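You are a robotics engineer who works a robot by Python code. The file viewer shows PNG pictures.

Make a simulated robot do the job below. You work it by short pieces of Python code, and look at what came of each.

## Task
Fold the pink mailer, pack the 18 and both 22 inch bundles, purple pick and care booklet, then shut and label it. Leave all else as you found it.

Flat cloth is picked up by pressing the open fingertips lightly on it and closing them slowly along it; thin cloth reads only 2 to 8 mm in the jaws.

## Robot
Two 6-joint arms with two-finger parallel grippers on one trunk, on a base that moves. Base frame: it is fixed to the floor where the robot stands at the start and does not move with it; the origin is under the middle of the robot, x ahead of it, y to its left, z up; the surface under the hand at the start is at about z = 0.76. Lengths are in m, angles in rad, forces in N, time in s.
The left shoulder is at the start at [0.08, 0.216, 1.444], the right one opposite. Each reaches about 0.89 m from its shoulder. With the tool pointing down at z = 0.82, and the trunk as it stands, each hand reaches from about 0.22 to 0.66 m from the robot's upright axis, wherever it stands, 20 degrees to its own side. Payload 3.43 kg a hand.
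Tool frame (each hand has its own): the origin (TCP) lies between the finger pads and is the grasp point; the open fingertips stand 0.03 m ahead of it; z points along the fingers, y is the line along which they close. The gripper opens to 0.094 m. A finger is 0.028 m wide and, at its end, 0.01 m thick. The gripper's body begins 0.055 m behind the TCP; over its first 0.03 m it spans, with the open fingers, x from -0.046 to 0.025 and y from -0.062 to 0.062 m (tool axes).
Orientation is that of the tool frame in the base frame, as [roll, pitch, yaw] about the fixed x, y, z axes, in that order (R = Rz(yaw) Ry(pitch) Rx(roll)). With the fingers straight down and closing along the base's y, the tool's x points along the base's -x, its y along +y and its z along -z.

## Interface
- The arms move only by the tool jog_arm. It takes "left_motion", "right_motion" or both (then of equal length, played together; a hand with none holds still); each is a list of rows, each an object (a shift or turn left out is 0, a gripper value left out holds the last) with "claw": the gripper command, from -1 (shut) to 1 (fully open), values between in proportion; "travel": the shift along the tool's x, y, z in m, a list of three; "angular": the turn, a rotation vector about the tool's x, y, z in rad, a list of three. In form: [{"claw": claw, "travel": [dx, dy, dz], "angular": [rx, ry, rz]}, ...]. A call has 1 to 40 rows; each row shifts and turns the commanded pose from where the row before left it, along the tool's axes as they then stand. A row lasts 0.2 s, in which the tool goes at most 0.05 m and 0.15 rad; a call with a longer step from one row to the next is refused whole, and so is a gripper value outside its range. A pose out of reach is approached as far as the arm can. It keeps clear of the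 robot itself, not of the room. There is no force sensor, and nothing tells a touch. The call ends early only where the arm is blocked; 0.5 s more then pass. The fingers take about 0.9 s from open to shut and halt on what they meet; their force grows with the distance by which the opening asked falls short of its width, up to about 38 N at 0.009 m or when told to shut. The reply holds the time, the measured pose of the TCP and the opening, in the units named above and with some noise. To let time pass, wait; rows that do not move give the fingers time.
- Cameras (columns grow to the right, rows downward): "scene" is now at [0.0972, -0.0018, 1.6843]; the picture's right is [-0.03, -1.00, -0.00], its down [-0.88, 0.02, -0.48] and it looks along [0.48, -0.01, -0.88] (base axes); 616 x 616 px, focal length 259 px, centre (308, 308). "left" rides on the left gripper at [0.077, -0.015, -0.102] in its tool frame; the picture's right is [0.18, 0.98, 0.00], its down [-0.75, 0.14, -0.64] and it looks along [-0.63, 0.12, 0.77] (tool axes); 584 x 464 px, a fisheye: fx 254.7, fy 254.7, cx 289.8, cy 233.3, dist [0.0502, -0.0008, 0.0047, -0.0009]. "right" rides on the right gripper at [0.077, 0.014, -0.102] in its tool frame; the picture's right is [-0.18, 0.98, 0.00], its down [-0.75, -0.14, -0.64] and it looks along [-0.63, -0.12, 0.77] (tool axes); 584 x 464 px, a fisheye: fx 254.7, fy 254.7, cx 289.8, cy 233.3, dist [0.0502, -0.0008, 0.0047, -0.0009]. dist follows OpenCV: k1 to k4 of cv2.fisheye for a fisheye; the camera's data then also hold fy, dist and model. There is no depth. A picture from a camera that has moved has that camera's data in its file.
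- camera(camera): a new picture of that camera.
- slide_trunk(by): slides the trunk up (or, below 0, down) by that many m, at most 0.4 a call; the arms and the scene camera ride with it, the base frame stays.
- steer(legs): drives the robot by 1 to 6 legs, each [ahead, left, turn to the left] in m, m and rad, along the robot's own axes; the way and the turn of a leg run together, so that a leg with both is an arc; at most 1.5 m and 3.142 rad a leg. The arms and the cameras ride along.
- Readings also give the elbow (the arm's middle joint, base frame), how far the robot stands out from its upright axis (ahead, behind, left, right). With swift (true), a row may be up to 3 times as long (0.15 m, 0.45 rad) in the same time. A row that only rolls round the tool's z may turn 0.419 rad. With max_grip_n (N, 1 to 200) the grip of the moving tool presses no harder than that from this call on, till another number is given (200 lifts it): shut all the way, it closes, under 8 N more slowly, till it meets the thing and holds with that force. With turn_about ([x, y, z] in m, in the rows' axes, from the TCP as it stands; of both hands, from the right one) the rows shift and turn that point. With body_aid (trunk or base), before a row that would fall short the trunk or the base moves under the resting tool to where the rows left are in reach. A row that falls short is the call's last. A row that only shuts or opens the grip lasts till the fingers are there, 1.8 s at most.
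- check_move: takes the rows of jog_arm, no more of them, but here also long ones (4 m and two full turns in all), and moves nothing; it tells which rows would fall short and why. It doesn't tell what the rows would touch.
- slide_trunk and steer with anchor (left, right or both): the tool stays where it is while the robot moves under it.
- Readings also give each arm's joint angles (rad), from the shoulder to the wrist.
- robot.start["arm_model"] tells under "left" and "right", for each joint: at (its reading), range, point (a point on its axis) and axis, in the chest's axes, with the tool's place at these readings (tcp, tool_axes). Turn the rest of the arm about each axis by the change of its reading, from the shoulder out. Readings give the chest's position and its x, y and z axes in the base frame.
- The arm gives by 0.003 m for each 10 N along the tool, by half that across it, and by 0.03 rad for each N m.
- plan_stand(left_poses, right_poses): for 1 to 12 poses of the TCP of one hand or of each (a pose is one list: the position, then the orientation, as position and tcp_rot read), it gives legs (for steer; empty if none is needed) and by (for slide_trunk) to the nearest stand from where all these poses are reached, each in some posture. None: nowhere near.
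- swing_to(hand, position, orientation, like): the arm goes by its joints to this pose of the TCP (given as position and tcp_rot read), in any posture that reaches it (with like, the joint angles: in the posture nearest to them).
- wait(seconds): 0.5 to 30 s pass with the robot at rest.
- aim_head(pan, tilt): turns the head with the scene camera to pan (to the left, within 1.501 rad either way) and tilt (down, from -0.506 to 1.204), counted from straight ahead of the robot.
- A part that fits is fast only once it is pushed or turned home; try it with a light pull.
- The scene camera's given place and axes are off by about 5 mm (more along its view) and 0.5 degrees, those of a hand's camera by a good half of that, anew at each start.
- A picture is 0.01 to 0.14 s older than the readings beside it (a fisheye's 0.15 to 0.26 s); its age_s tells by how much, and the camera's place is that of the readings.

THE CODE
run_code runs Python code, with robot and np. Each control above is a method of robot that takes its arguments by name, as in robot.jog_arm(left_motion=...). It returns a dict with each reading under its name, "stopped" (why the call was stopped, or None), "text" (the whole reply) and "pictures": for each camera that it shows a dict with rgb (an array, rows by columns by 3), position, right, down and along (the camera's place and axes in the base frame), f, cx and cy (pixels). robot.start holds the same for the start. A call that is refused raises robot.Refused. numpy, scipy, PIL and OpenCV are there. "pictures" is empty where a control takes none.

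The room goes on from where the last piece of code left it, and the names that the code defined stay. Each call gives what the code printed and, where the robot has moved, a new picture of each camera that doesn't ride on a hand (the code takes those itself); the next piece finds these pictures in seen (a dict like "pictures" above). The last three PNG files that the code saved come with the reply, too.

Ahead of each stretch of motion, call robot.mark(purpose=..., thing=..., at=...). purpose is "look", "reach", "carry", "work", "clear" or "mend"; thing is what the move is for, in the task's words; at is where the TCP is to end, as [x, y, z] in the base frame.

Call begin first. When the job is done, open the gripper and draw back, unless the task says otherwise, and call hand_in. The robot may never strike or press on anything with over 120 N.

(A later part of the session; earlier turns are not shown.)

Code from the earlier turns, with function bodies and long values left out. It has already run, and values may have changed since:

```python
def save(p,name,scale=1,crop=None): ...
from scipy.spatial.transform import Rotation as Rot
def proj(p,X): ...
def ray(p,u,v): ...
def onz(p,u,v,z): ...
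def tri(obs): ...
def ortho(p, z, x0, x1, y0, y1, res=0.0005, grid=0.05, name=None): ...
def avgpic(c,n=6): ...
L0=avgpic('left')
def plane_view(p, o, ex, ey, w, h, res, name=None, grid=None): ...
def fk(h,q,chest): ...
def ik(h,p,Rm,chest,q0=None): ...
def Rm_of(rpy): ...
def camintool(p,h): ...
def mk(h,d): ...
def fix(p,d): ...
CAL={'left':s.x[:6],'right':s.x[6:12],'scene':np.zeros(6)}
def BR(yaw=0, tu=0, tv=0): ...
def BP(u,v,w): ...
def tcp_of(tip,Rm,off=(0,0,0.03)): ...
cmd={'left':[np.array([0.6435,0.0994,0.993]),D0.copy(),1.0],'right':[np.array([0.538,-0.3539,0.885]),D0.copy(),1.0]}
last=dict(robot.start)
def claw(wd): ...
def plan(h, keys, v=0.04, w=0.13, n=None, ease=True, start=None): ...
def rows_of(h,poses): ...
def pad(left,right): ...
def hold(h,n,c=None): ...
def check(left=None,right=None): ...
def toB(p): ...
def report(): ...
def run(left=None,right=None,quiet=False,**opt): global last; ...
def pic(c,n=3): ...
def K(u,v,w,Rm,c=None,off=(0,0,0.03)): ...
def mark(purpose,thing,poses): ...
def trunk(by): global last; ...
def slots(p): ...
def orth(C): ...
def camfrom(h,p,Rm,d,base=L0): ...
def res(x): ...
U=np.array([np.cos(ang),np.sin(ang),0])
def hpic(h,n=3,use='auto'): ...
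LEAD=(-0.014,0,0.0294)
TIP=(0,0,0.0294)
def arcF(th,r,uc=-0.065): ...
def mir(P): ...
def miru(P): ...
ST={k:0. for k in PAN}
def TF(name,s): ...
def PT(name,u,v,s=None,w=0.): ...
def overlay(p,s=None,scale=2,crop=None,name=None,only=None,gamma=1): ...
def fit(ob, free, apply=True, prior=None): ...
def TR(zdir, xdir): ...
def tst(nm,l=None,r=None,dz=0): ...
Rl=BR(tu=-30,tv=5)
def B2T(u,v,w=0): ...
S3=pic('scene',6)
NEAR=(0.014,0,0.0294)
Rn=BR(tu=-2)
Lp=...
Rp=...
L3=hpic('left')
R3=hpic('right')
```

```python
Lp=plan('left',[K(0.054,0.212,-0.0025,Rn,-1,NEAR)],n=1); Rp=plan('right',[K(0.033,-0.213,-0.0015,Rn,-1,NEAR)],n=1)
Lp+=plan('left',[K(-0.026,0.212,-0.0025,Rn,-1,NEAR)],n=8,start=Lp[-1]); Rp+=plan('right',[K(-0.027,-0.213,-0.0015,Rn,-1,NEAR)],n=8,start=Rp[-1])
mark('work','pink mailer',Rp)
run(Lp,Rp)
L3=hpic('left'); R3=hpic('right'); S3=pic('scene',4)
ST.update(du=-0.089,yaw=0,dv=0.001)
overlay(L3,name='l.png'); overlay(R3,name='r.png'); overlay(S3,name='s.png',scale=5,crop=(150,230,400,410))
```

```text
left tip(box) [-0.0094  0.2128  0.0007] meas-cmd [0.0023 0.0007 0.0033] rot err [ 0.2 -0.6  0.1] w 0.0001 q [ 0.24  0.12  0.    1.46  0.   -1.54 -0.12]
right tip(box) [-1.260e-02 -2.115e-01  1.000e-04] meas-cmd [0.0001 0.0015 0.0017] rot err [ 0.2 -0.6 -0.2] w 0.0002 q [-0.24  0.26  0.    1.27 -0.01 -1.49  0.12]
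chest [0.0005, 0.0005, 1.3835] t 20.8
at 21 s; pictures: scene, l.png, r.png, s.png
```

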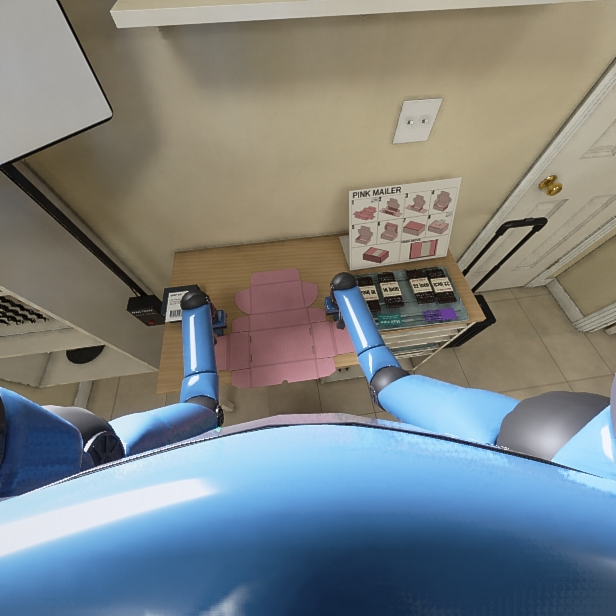

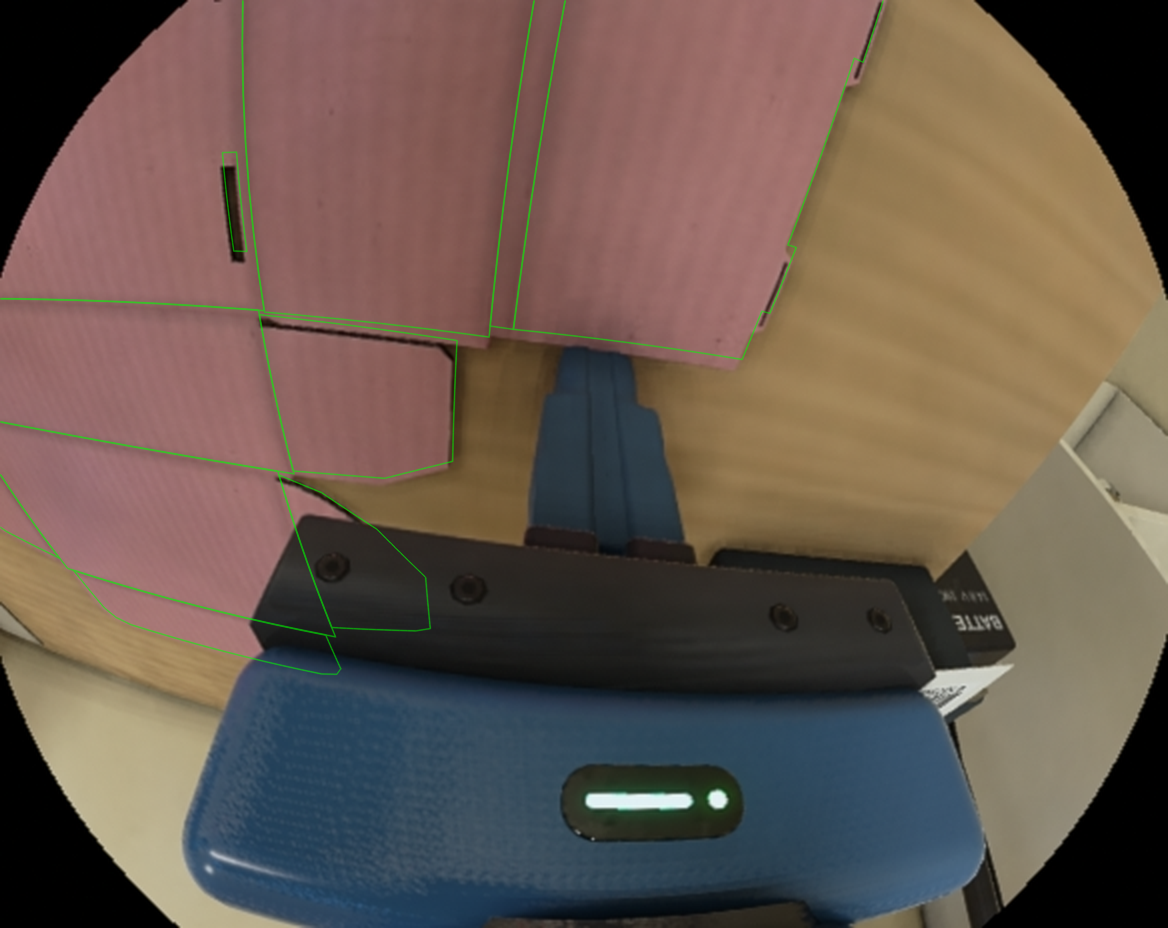

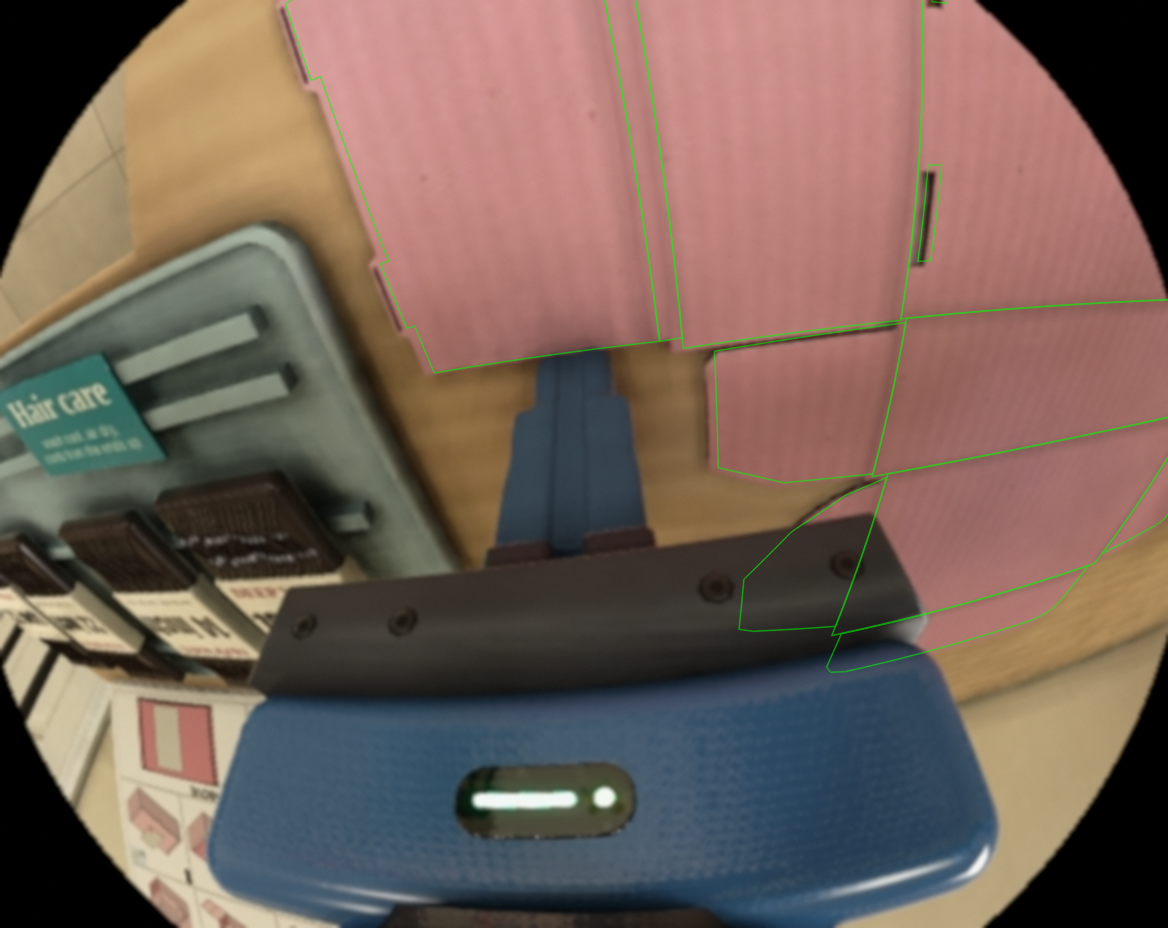

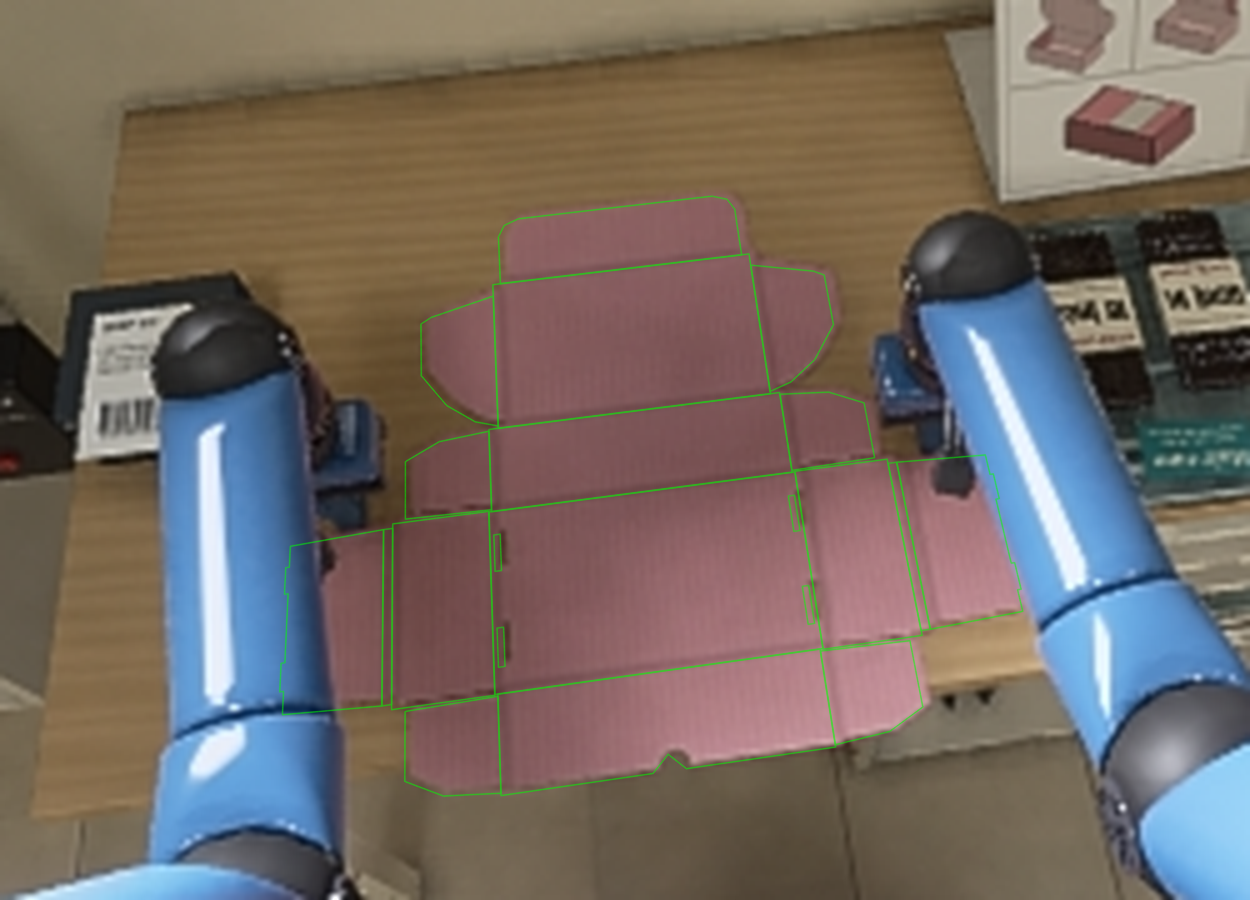

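```python
fit([(L3,'base',.035,.1067,116.7,107),(R3,'base',.035,-.1067,462,109),(L3,'iL',.061,.2535,368,184),(R3,'iR',.061,-.2535,215,186.5)],['du','dv','yaw'])
def KB(u,v,w,Rm,c=None,off=TIP):
    # in the box's frame
    Y=Rot.from_euler('z',ST['yaw'],degrees=True).as_matrix()
    return (tcp_of(PT('base',u,v,None,w),Y@Rm,off),Y@Rm,c)
Rl=BR(tu=-30,tv=5)
Rp=plan('right',[K(-0.025,-0.212,0.008,Rn,-0.9,NEAR),KB(0.02,-0.11,0.03,BR(),0.4),KB(0.002,-0.056,0.006,BR(),1)],n=9)
Rp+=plan('right',[KB(0.002,-0.056,-0.002,BR(),1)],n=2,start=Rp[-1])
Lp=plan('left',[K(-0.024,0.211,0.008,Rn,-1,NEAR),KB(-0.04,0.16,0.04,BR(tu=-10),-1,LEAD),KB(-0.138,0.088,0.02,Rl,-1,LEAD),KB(-0.143,0.085,0.0,Rl,-1,LEAD),KB(-0.132,0.085,-0.018,Rl,-1,LEAD)],v=0.028)
print(len(Lp),check(Lp,Rp))
mark('reach','pink mailer front wall',Lp)
run(Lp,Rp)
L3=hpic('left'); R3=hpic('right'); overlay(L3,name='l.png'); overlay(R3,name='r.png')
```

```text
{'du': -0.0872, 'dv': 0.0002, 'yaw': -0.4101} res [-0.7 -0.9  1.4  0.1 -0.9  0.4  0.2  0.4]
14 every row is in reach
left tip(box) [-0.2299  0.0846 -0.0279] meas-cmd [ 0.0005 -0.0014 -0.0025] rot err [-0.1 -0.2 -0.1] w 0.0001 q [-0.58 -0.68  0.    1.9  -0.36 -0.79  0.87]
right tip(box) [-0.0856 -0.0552  0.0013] meas-cmd [-0.0001  0.0007  0.0039] rot err [-0.  -0.2  0.2] w 0.0937 q [-0.62  0.22  0.    1.33 -0.   -1.56  0.51]
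chest [-0.0005, -0.0007, 1.3838] t 24.0
at 24 s; pictures: scene, l.png, r.png
```

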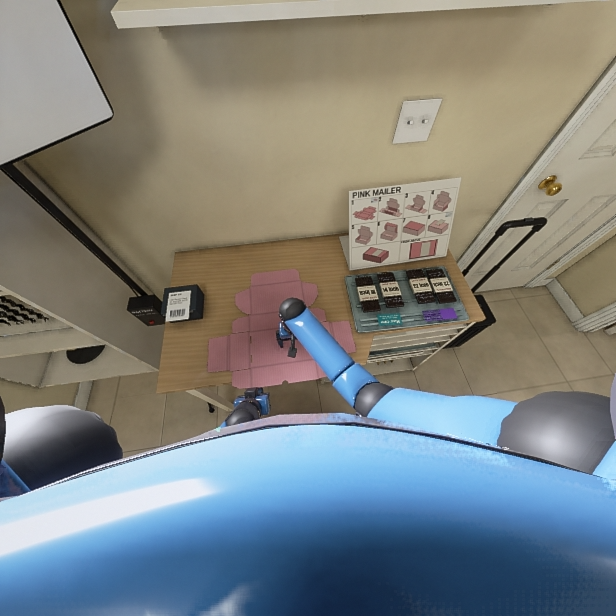

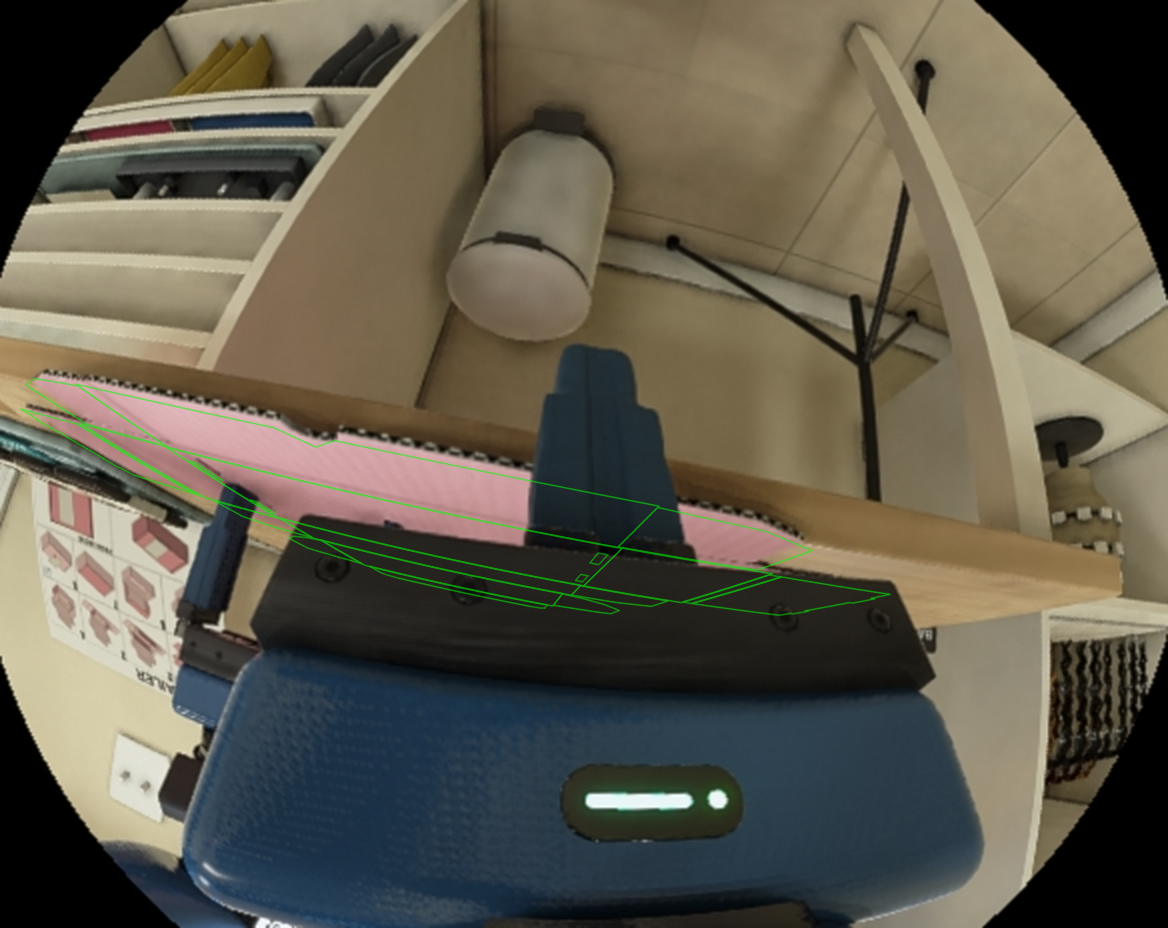

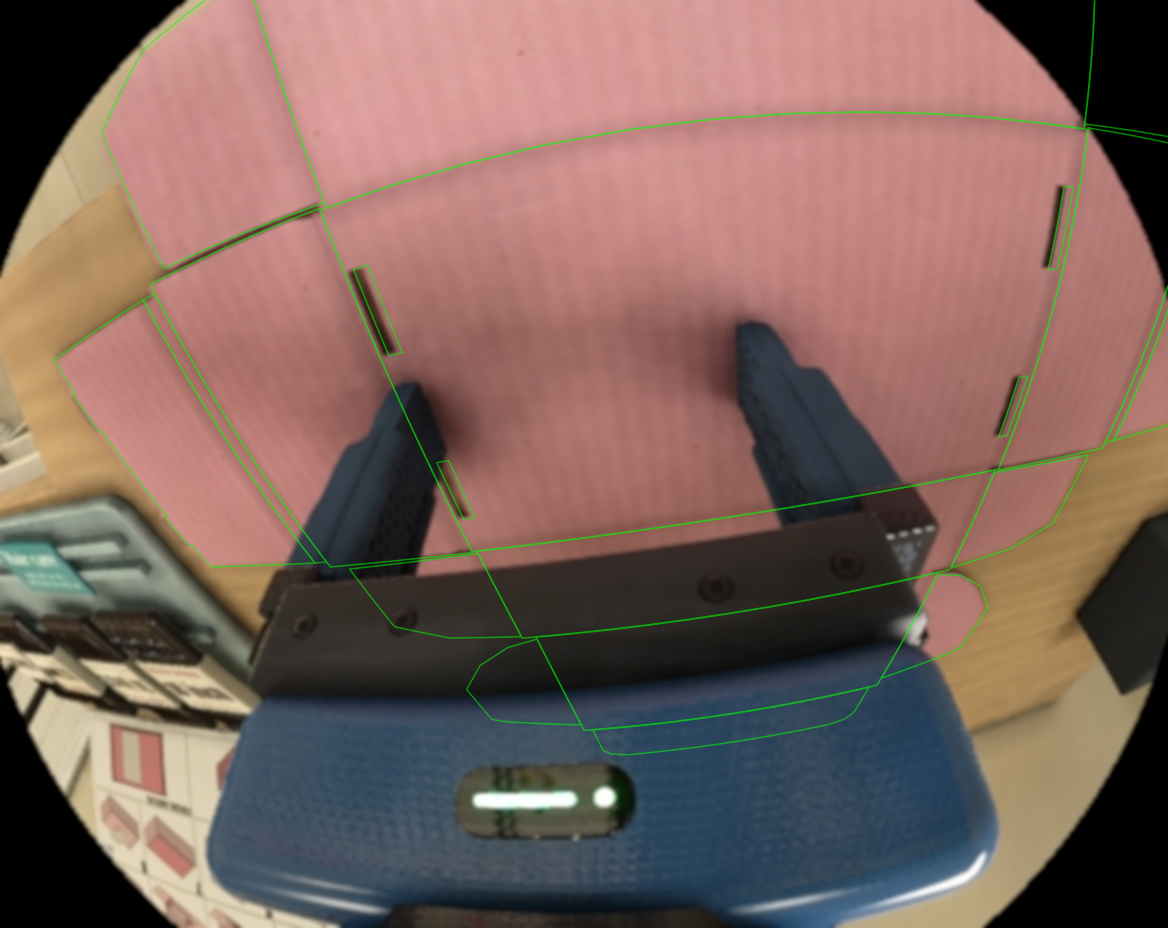

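```python
def tipF(th):
    t=np.radians(th)
    if th<=60:
        r=0.0675-0.002*min(th/10,1)*min((60-th)/20,1)
        return (-0.0675-r*np.cos(t)+0.010,r*np.sin(t)-0.0015-0.0173)
    r=0.0475+0.004*(th-60)/75
    return (-0.0675-r*np.cos(t)-0.001*np.sin(t),r*np.sin(t)+0.001*np.cos(t)*-1-0.0005)
Lp=[KB(-0.127,0.085,-0.0185,Rl,-1,LEAD)]+[KB(tipF(t)[0],0.085,tipF(t)[1],Rl,-1,LEAD) for t in (2,8,17,28,40,52,65,78,88)]
mark('work','pink mailer front wall',Lp)
run(Lp)
L3=hpic('left'); R3=hpic('right'); ST['front']=88; overlay(L3,name='l.png'); overlay(R3,name='r.png')
```

```text
left tip(box) [-0.1702  0.0848  0.0394] meas-cmd [-0.0014 -0.0009 -0.0014] rot err [-0.1  0.3 -0.1] w 0.0001 q [-0.29 -0.6   0.    2.1  -0.13 -0.99  0.42]
right tip(box) [-0.0835 -0.054   0.0014] meas-cmd [0.002  0.0018 0.004 ] rot err [ 0.1 -0.3 -0.3] w 0.0937 q [-0.62  0.23  0.    1.33 -0.   -1.55  0.52]
chest [-0.0011, -0.0002, 1.3842] t 26.4
at 26 s; pictures: scene, l.png, r.png
```

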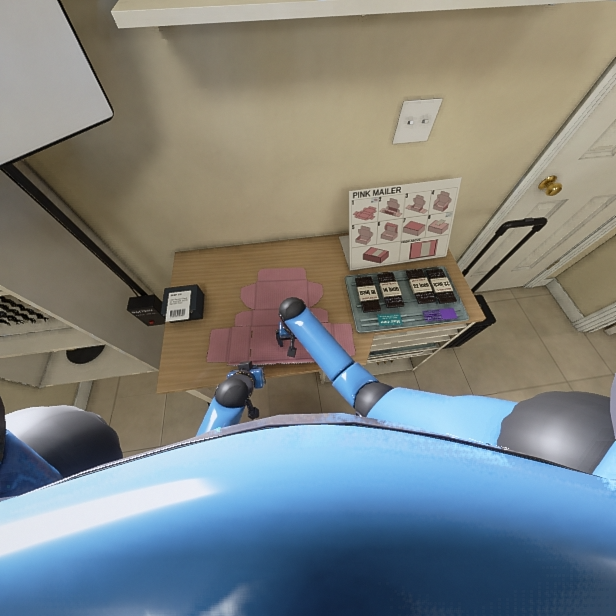

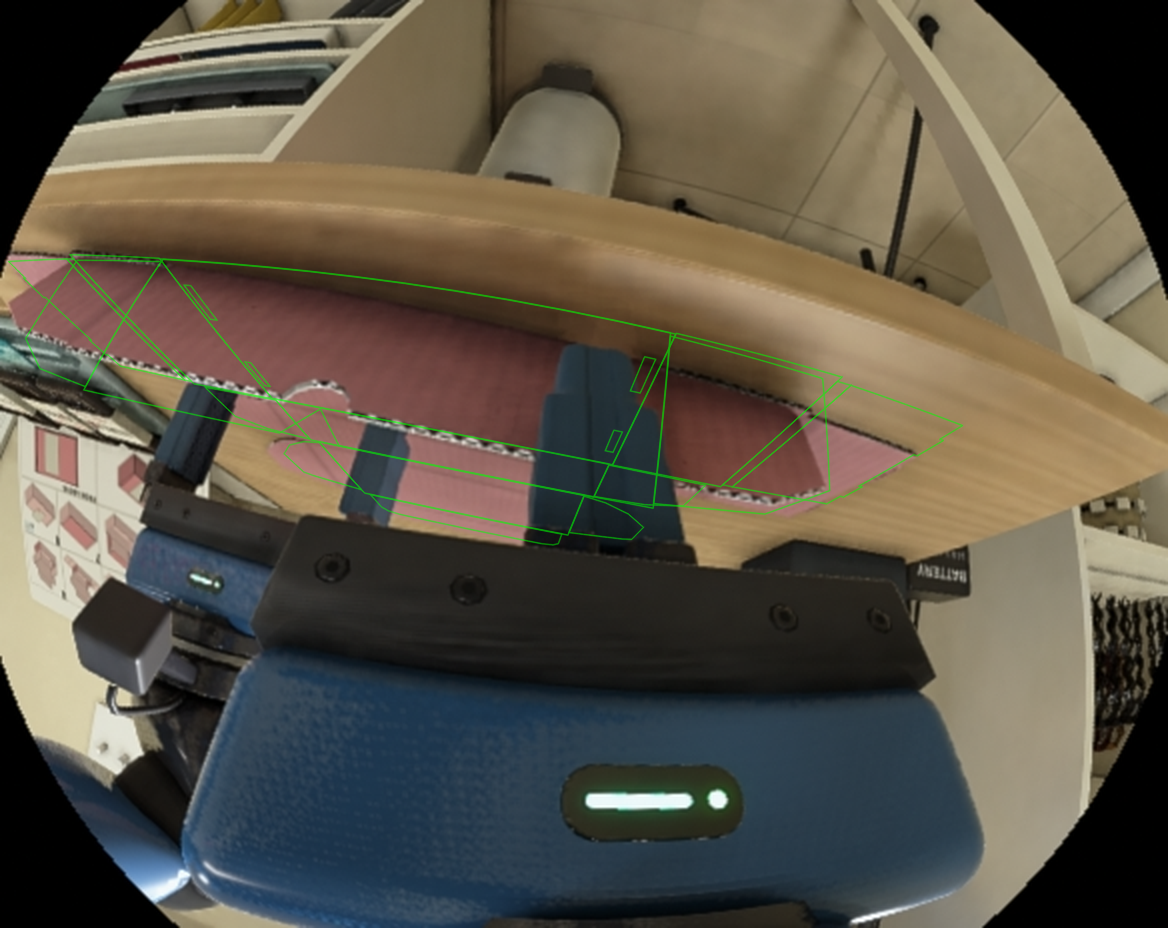

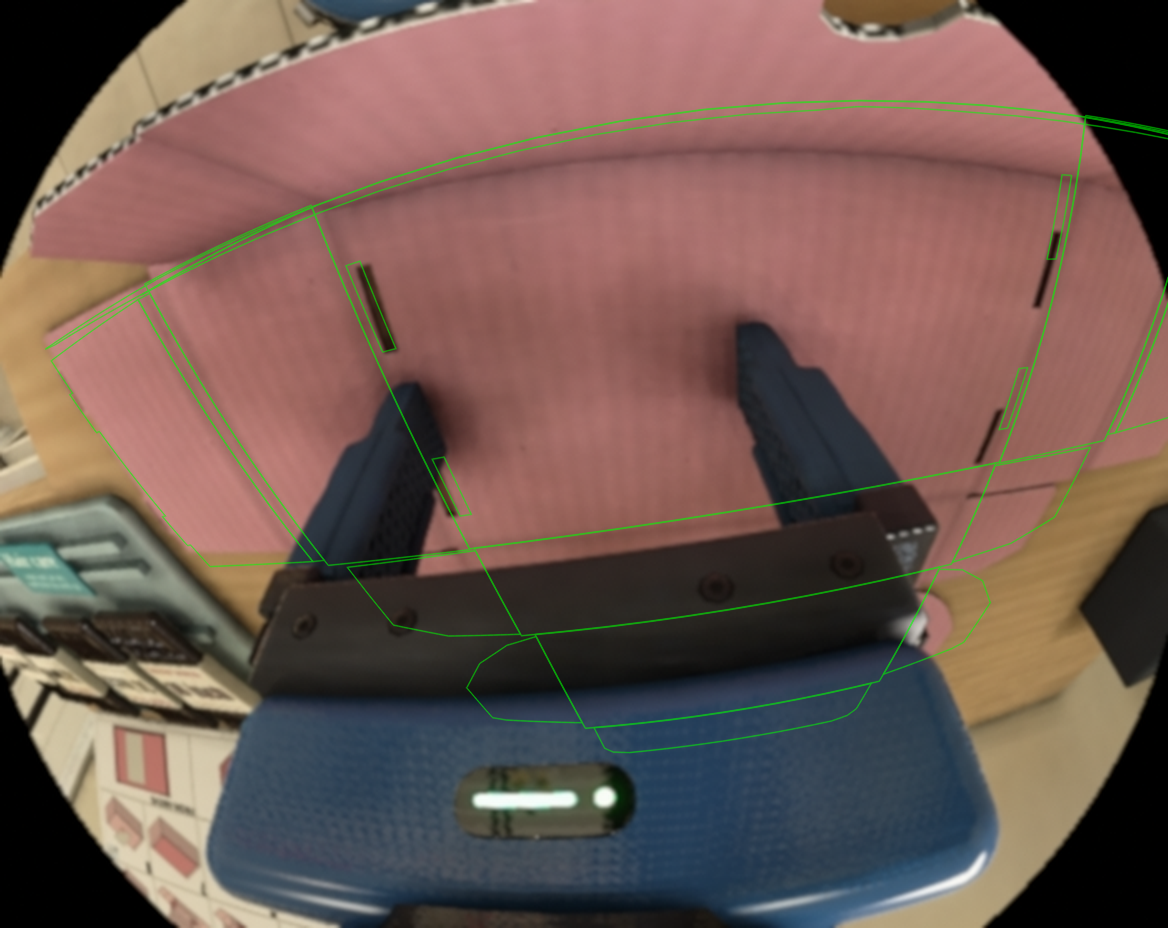

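```python
fit([(R3,'base',-.035,.1067,523.5,135),(R3,'base',.035,.1067,494.5,218),(R3,'base',-.035,-.1067,188.5,154),(R3,'iR',-.061,-.2535,23,167),(R3,'front',-.135,-.11,70,67),(L3,'front',-.135,-.011,141,202),(L3,'front',-.135,.011,174,208),(L3,'iL',-.061,.2535,457.5,227.5)],['du','dv','yaw','front'])
overlay(L3,name='l.png'); overlay(R3,name='r.png')
```

```text
{'du': -0.077, 'dv': -0.0012, 'yaw': -5.367, 'front': 66.7795} res [ 1.8  2.4  0.8  2.6  1.2  1.1 -2.2 -0.4 -4.6  0.5  1.9 -1.6  2.1  0.
  3.8 -0.8]
at 26 s; pictures: l.png, r.png
```

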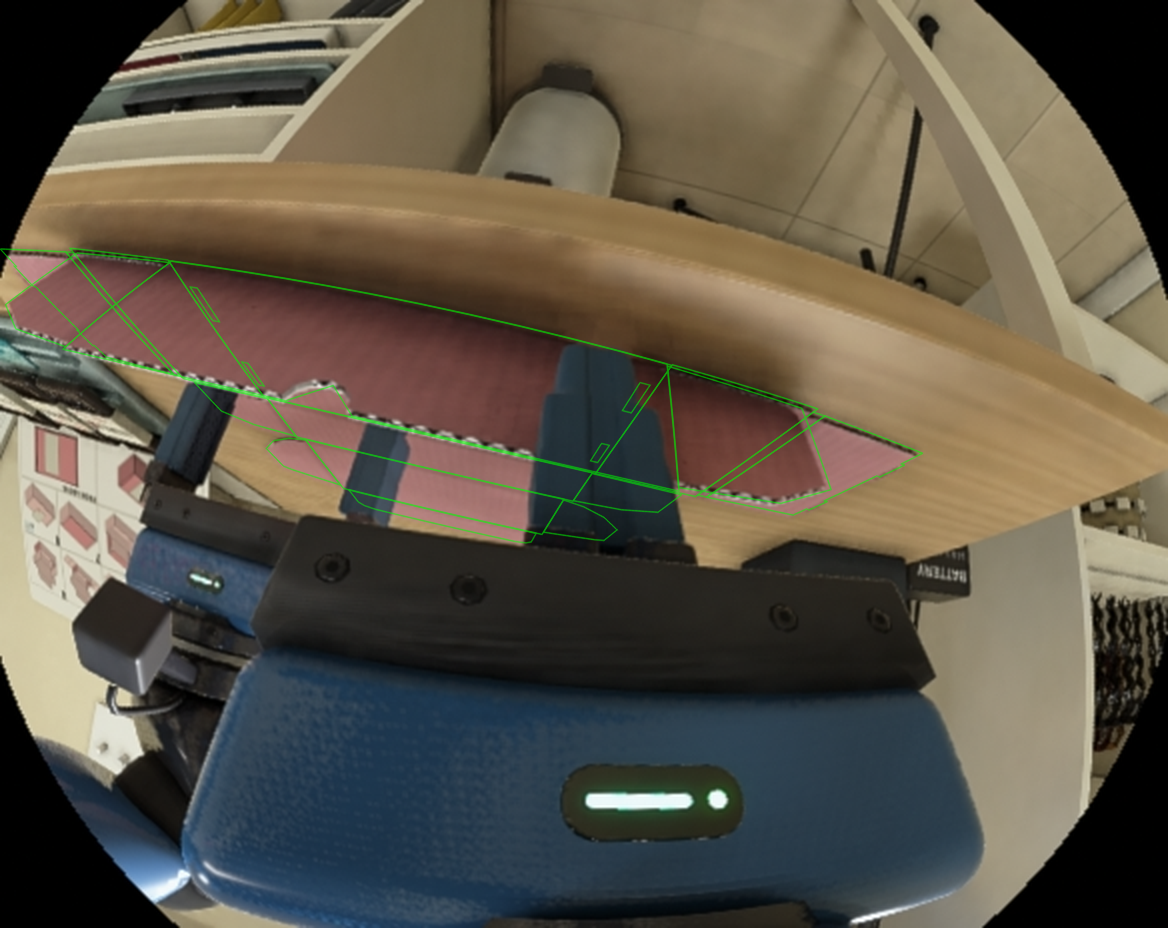

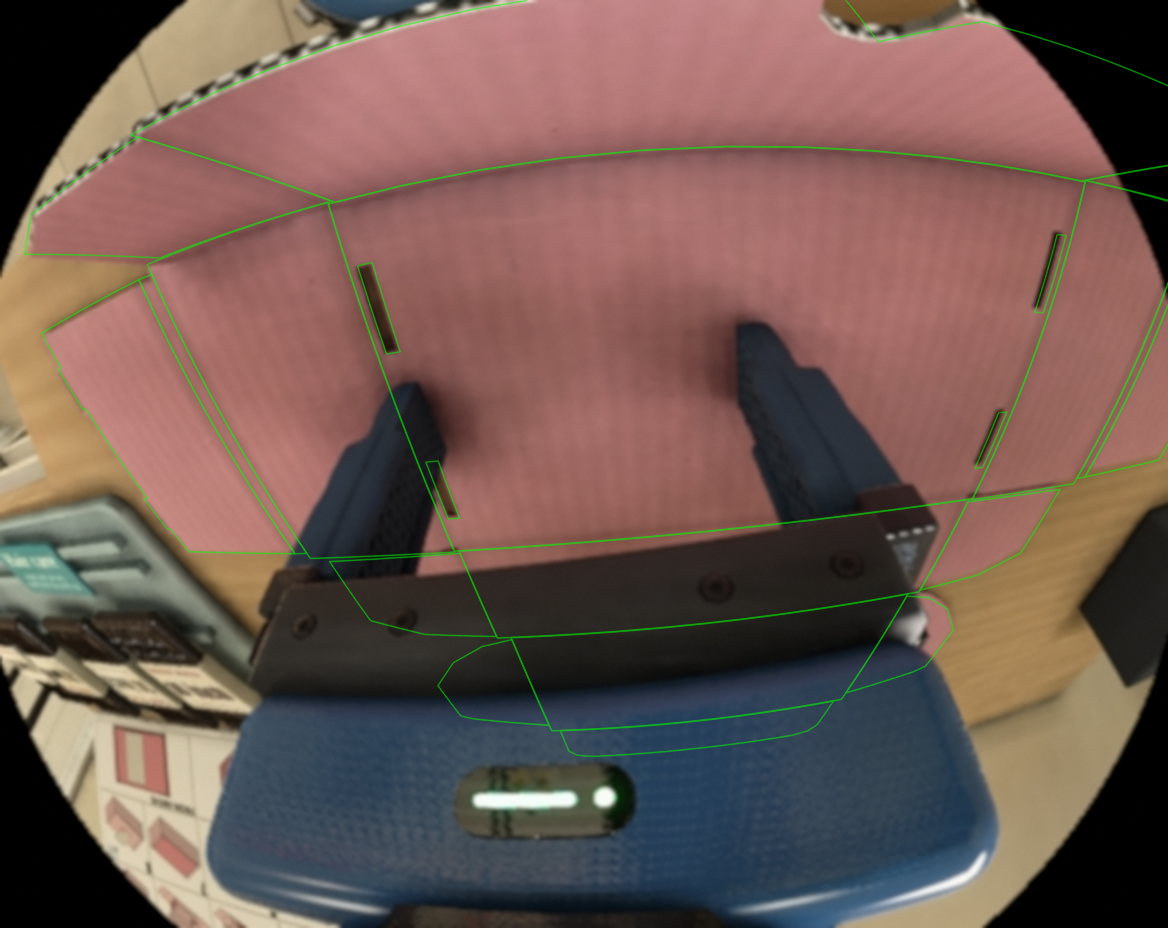

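```python
def inbox(p):
    Rm,t=TF('base',ST); return Rm.T@(np.asarray(p)-t)
def tipnow(h,off=TIP,meas=False):
    if meas: return np.array(last[h+'_position'])+Rm_of(last[h+'_tcp_rot'])@np.array(off)
    return cmd[h][0]+cmd[h][1]@np.array(off)
print(inbox(tipnow('left',LEAD)),inbox(tipnow('right')))
p,Rm,c=cmd['right']; Rr=Rot.from_rotvec(-U*np.radians(0.6)).as_matrix()@Rm
Rp=plan('right',[(tcp_of(tipnow('right')-[0,0,0.0055],Rr,TIP),Rr,1)],n=2)
def arcF2(th,r=0.054):
    t=np.radians(th); return (-0.0675-r*np.cos(t)-0.0015*np.sin(t),r*np.sin(t)-0.0015*np.cos(t))
Rl2=BR(tu=-28,tv=5,yaw=2)
Lp=hold('left',2)+[KB(arcF2(t)[0],0.075,arcF2(t)[1],Rl2,-1,LEAD) for t in (73,84,96,108,119,126,129)]
print(check(Lp,Rp))
run(Lp,Rp)
L3=hpic('left'); R3=hpic('right'); ST['front']=128; overlay(L3,name='l.png'); overlay(R3,name='r.png')
```

```text
[-0.08764287  0.07903763  0.04842859] [-0.00352038 -0.05519568 -0.002     ]
every row is in reach
left tip(box) [-0.1182  0.0775  0.0367] meas-cmd [-0.0017  0.0001  0.0008] rot err [ 0.1 -0.2  0.1] w 0.0001 q [-0.17 -0.44  0.    2.01 -0.01 -1.08  0.21]
right tip(box) [-0.0835 -0.054   0.0013] meas-cmd [0.0021 0.0015 0.0094] rot err [ 0.5 -0.1 -0.4] w 0.0937 q [-0.62  0.24  0.    1.32 -0.   -1.55  0.52]
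chest [-0.0017, -0.0017, 1.383] t 28.5
at 28 s; pictures: scene, l.png, r.png
```

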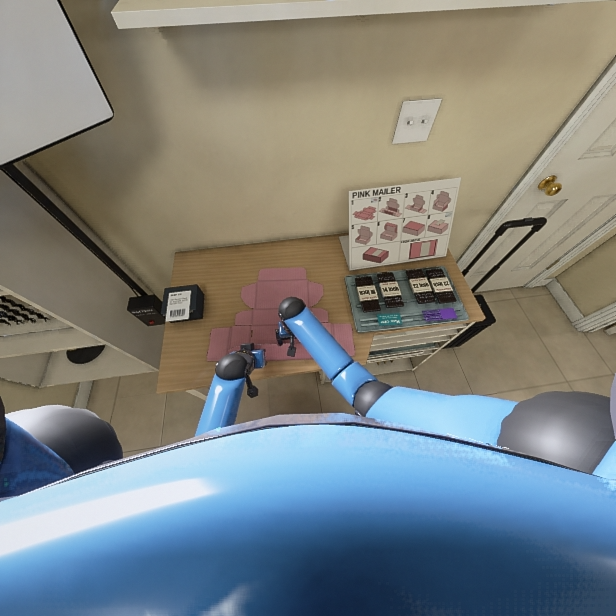

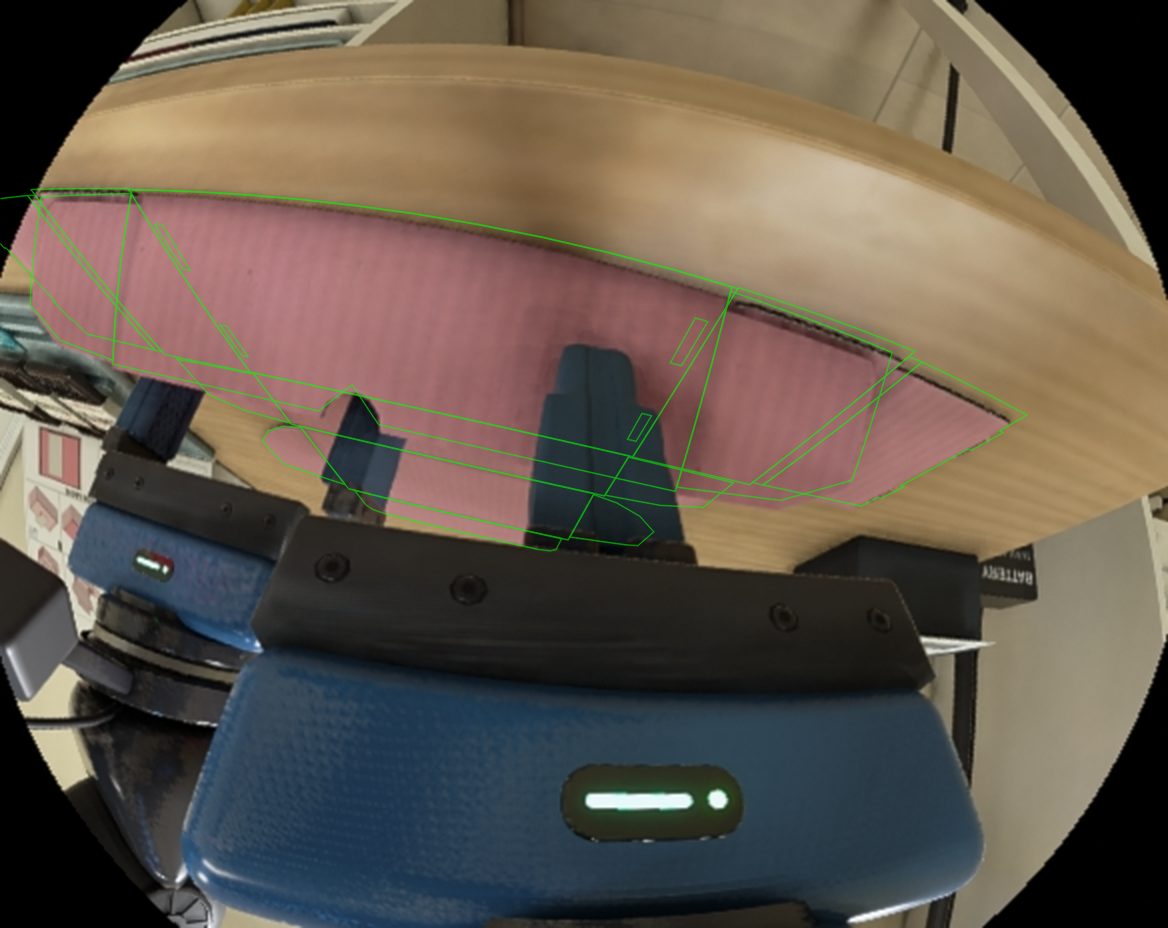

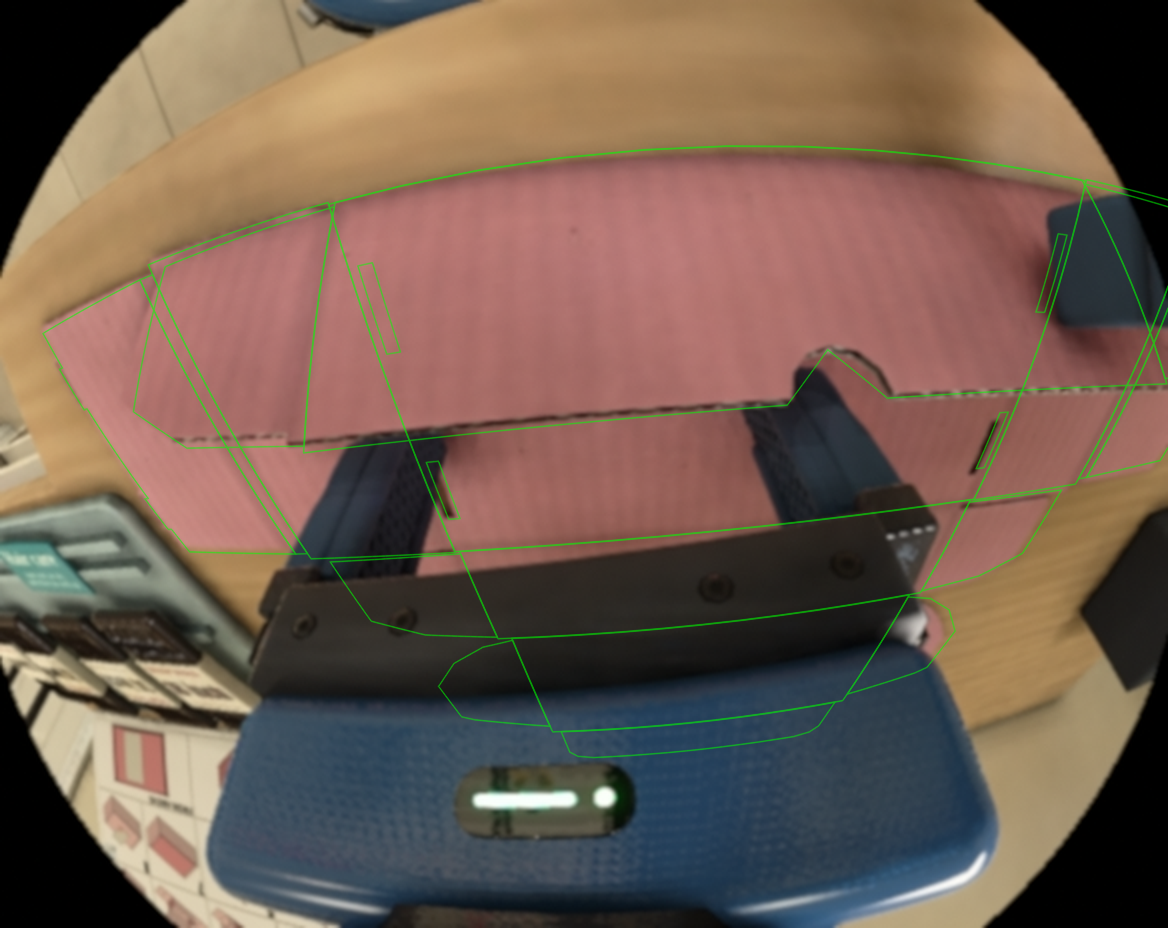

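```python
Lp=[KB(arcF2(t)[0],0.075,arcF2(t)[1],Rl2,-1,LEAD) for t in (122,108,92,77,66,62)]
mark('clear','pink mailer front wall',Lp)
run(Lp)
L3=hpic('left'); R3=hpic('right'); ST['front']=90; overlay(L3,name='l.png'); overlay(R3,name='r.png')
```

```text
left tip(box) [-0.1749  0.0826  0.0391] meas-cmd [ 0.0007 -0.0004 -0.0009] rot err [ 0.2 -0.4  0.2] w 0.0001 q [-0.25 -0.6   0.    2.1  -0.06 -1.01  0.31]
right tip(box) [-0.0835 -0.0539  0.0012] meas-cmd [0.0021 0.0016 0.0093] rot err [ 0.5 -0.1 -0.4] w 0.0937 q [-0.62  0.23  0.    1.32 -0.   -1.55  0.52]
chest [-0.0012, -0.0015, 1.383] t 30.5
at 31 s; pictures: scene, l.png, r.png
```

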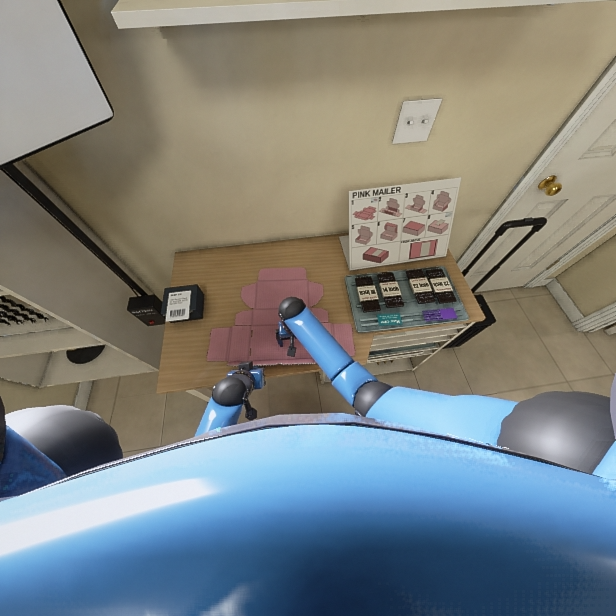

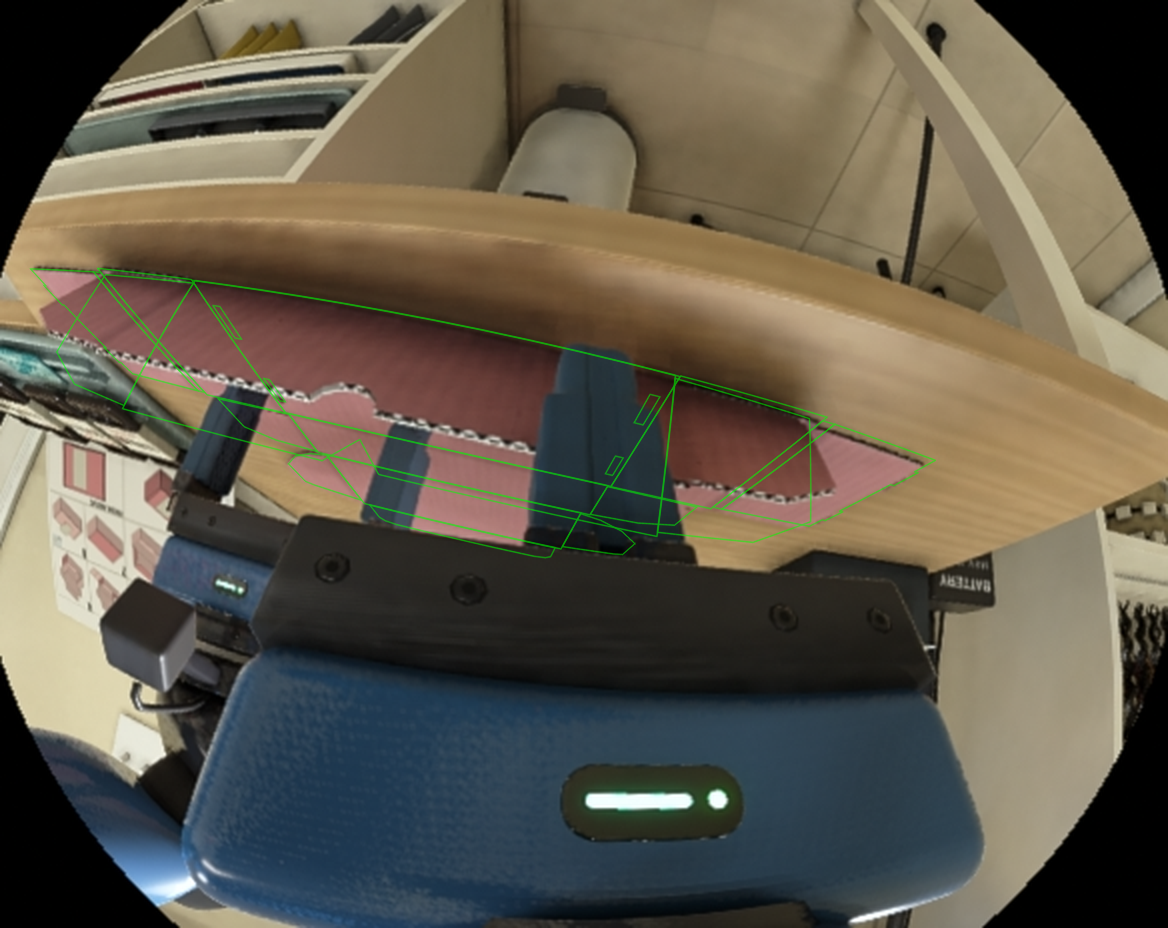

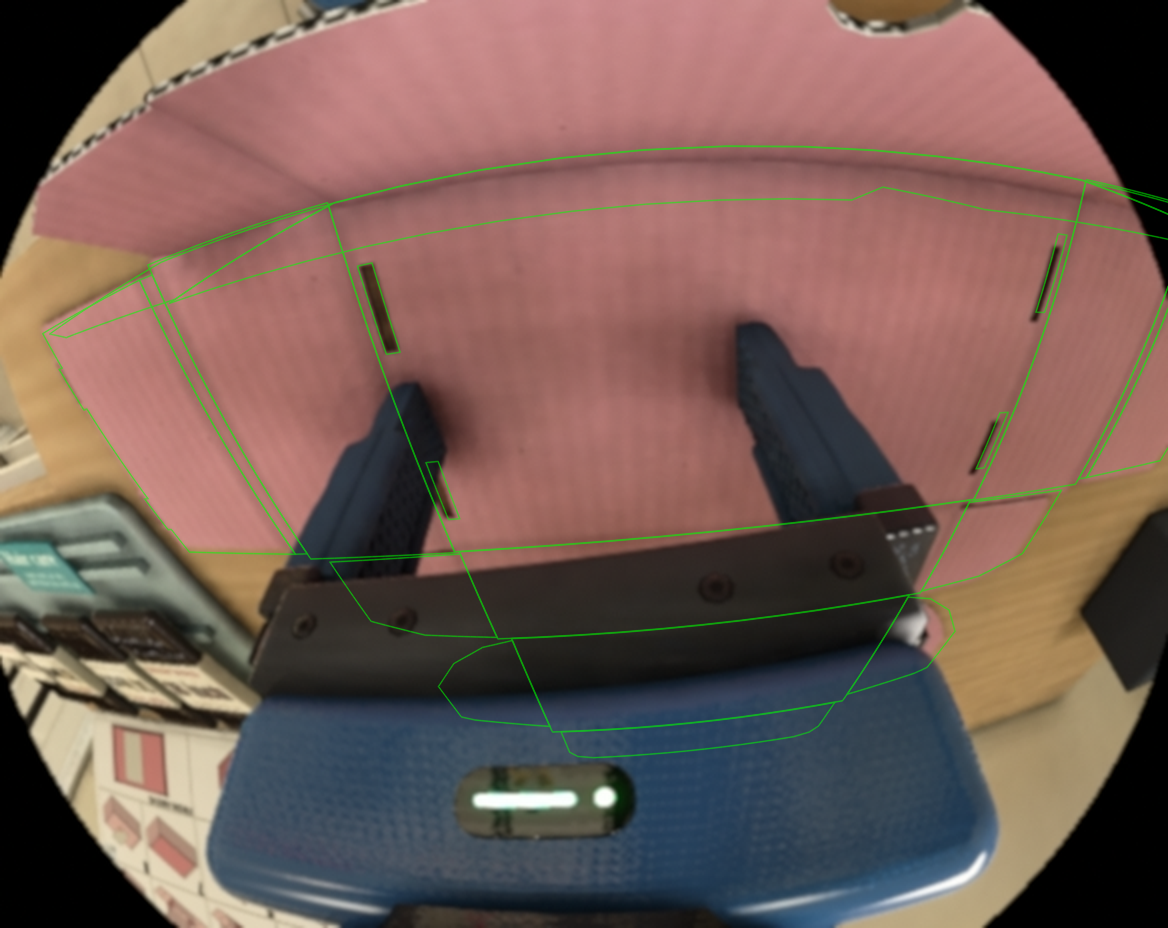

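```python
Lp=plan('left',[KB(-0.113,0.075,0.036,Rl2,-1,LEAD),KB(-0.128,0.075,0.018,Rl2,-1,LEAD)],n=5)
run(Lp)
L3=hpic('left'); R3=hpic('right'); ST['front']=55; ST['yaw']=-6.1; ST['du']=-0.0755; overlay(L3,name='l.png'); overlay(R3,name='r.png')
```

```text
left tip(box) [-0.2088  0.0857  0.01  ] meas-cmd [ 0.0004 -0.0005 -0.001 ] rot err [ 0.2 -0.4  0.2] w 0.0001 q [-0.34 -0.66  0.    2.04 -0.12 -0.88  0.43]
right tip(box) [-0.0835 -0.0539  0.0012] meas-cmd [0.0021 0.0016 0.0093] rot err [ 0.5 -0.1 -0.4] w 0.0937 q [-0.62  0.23  0.    1.32 -0.   -1.55  0.52]
chest [-0.0012, -0.0014, 1.383] t 32.0
at 32 s; pictures: scene, l.png, r.png
```

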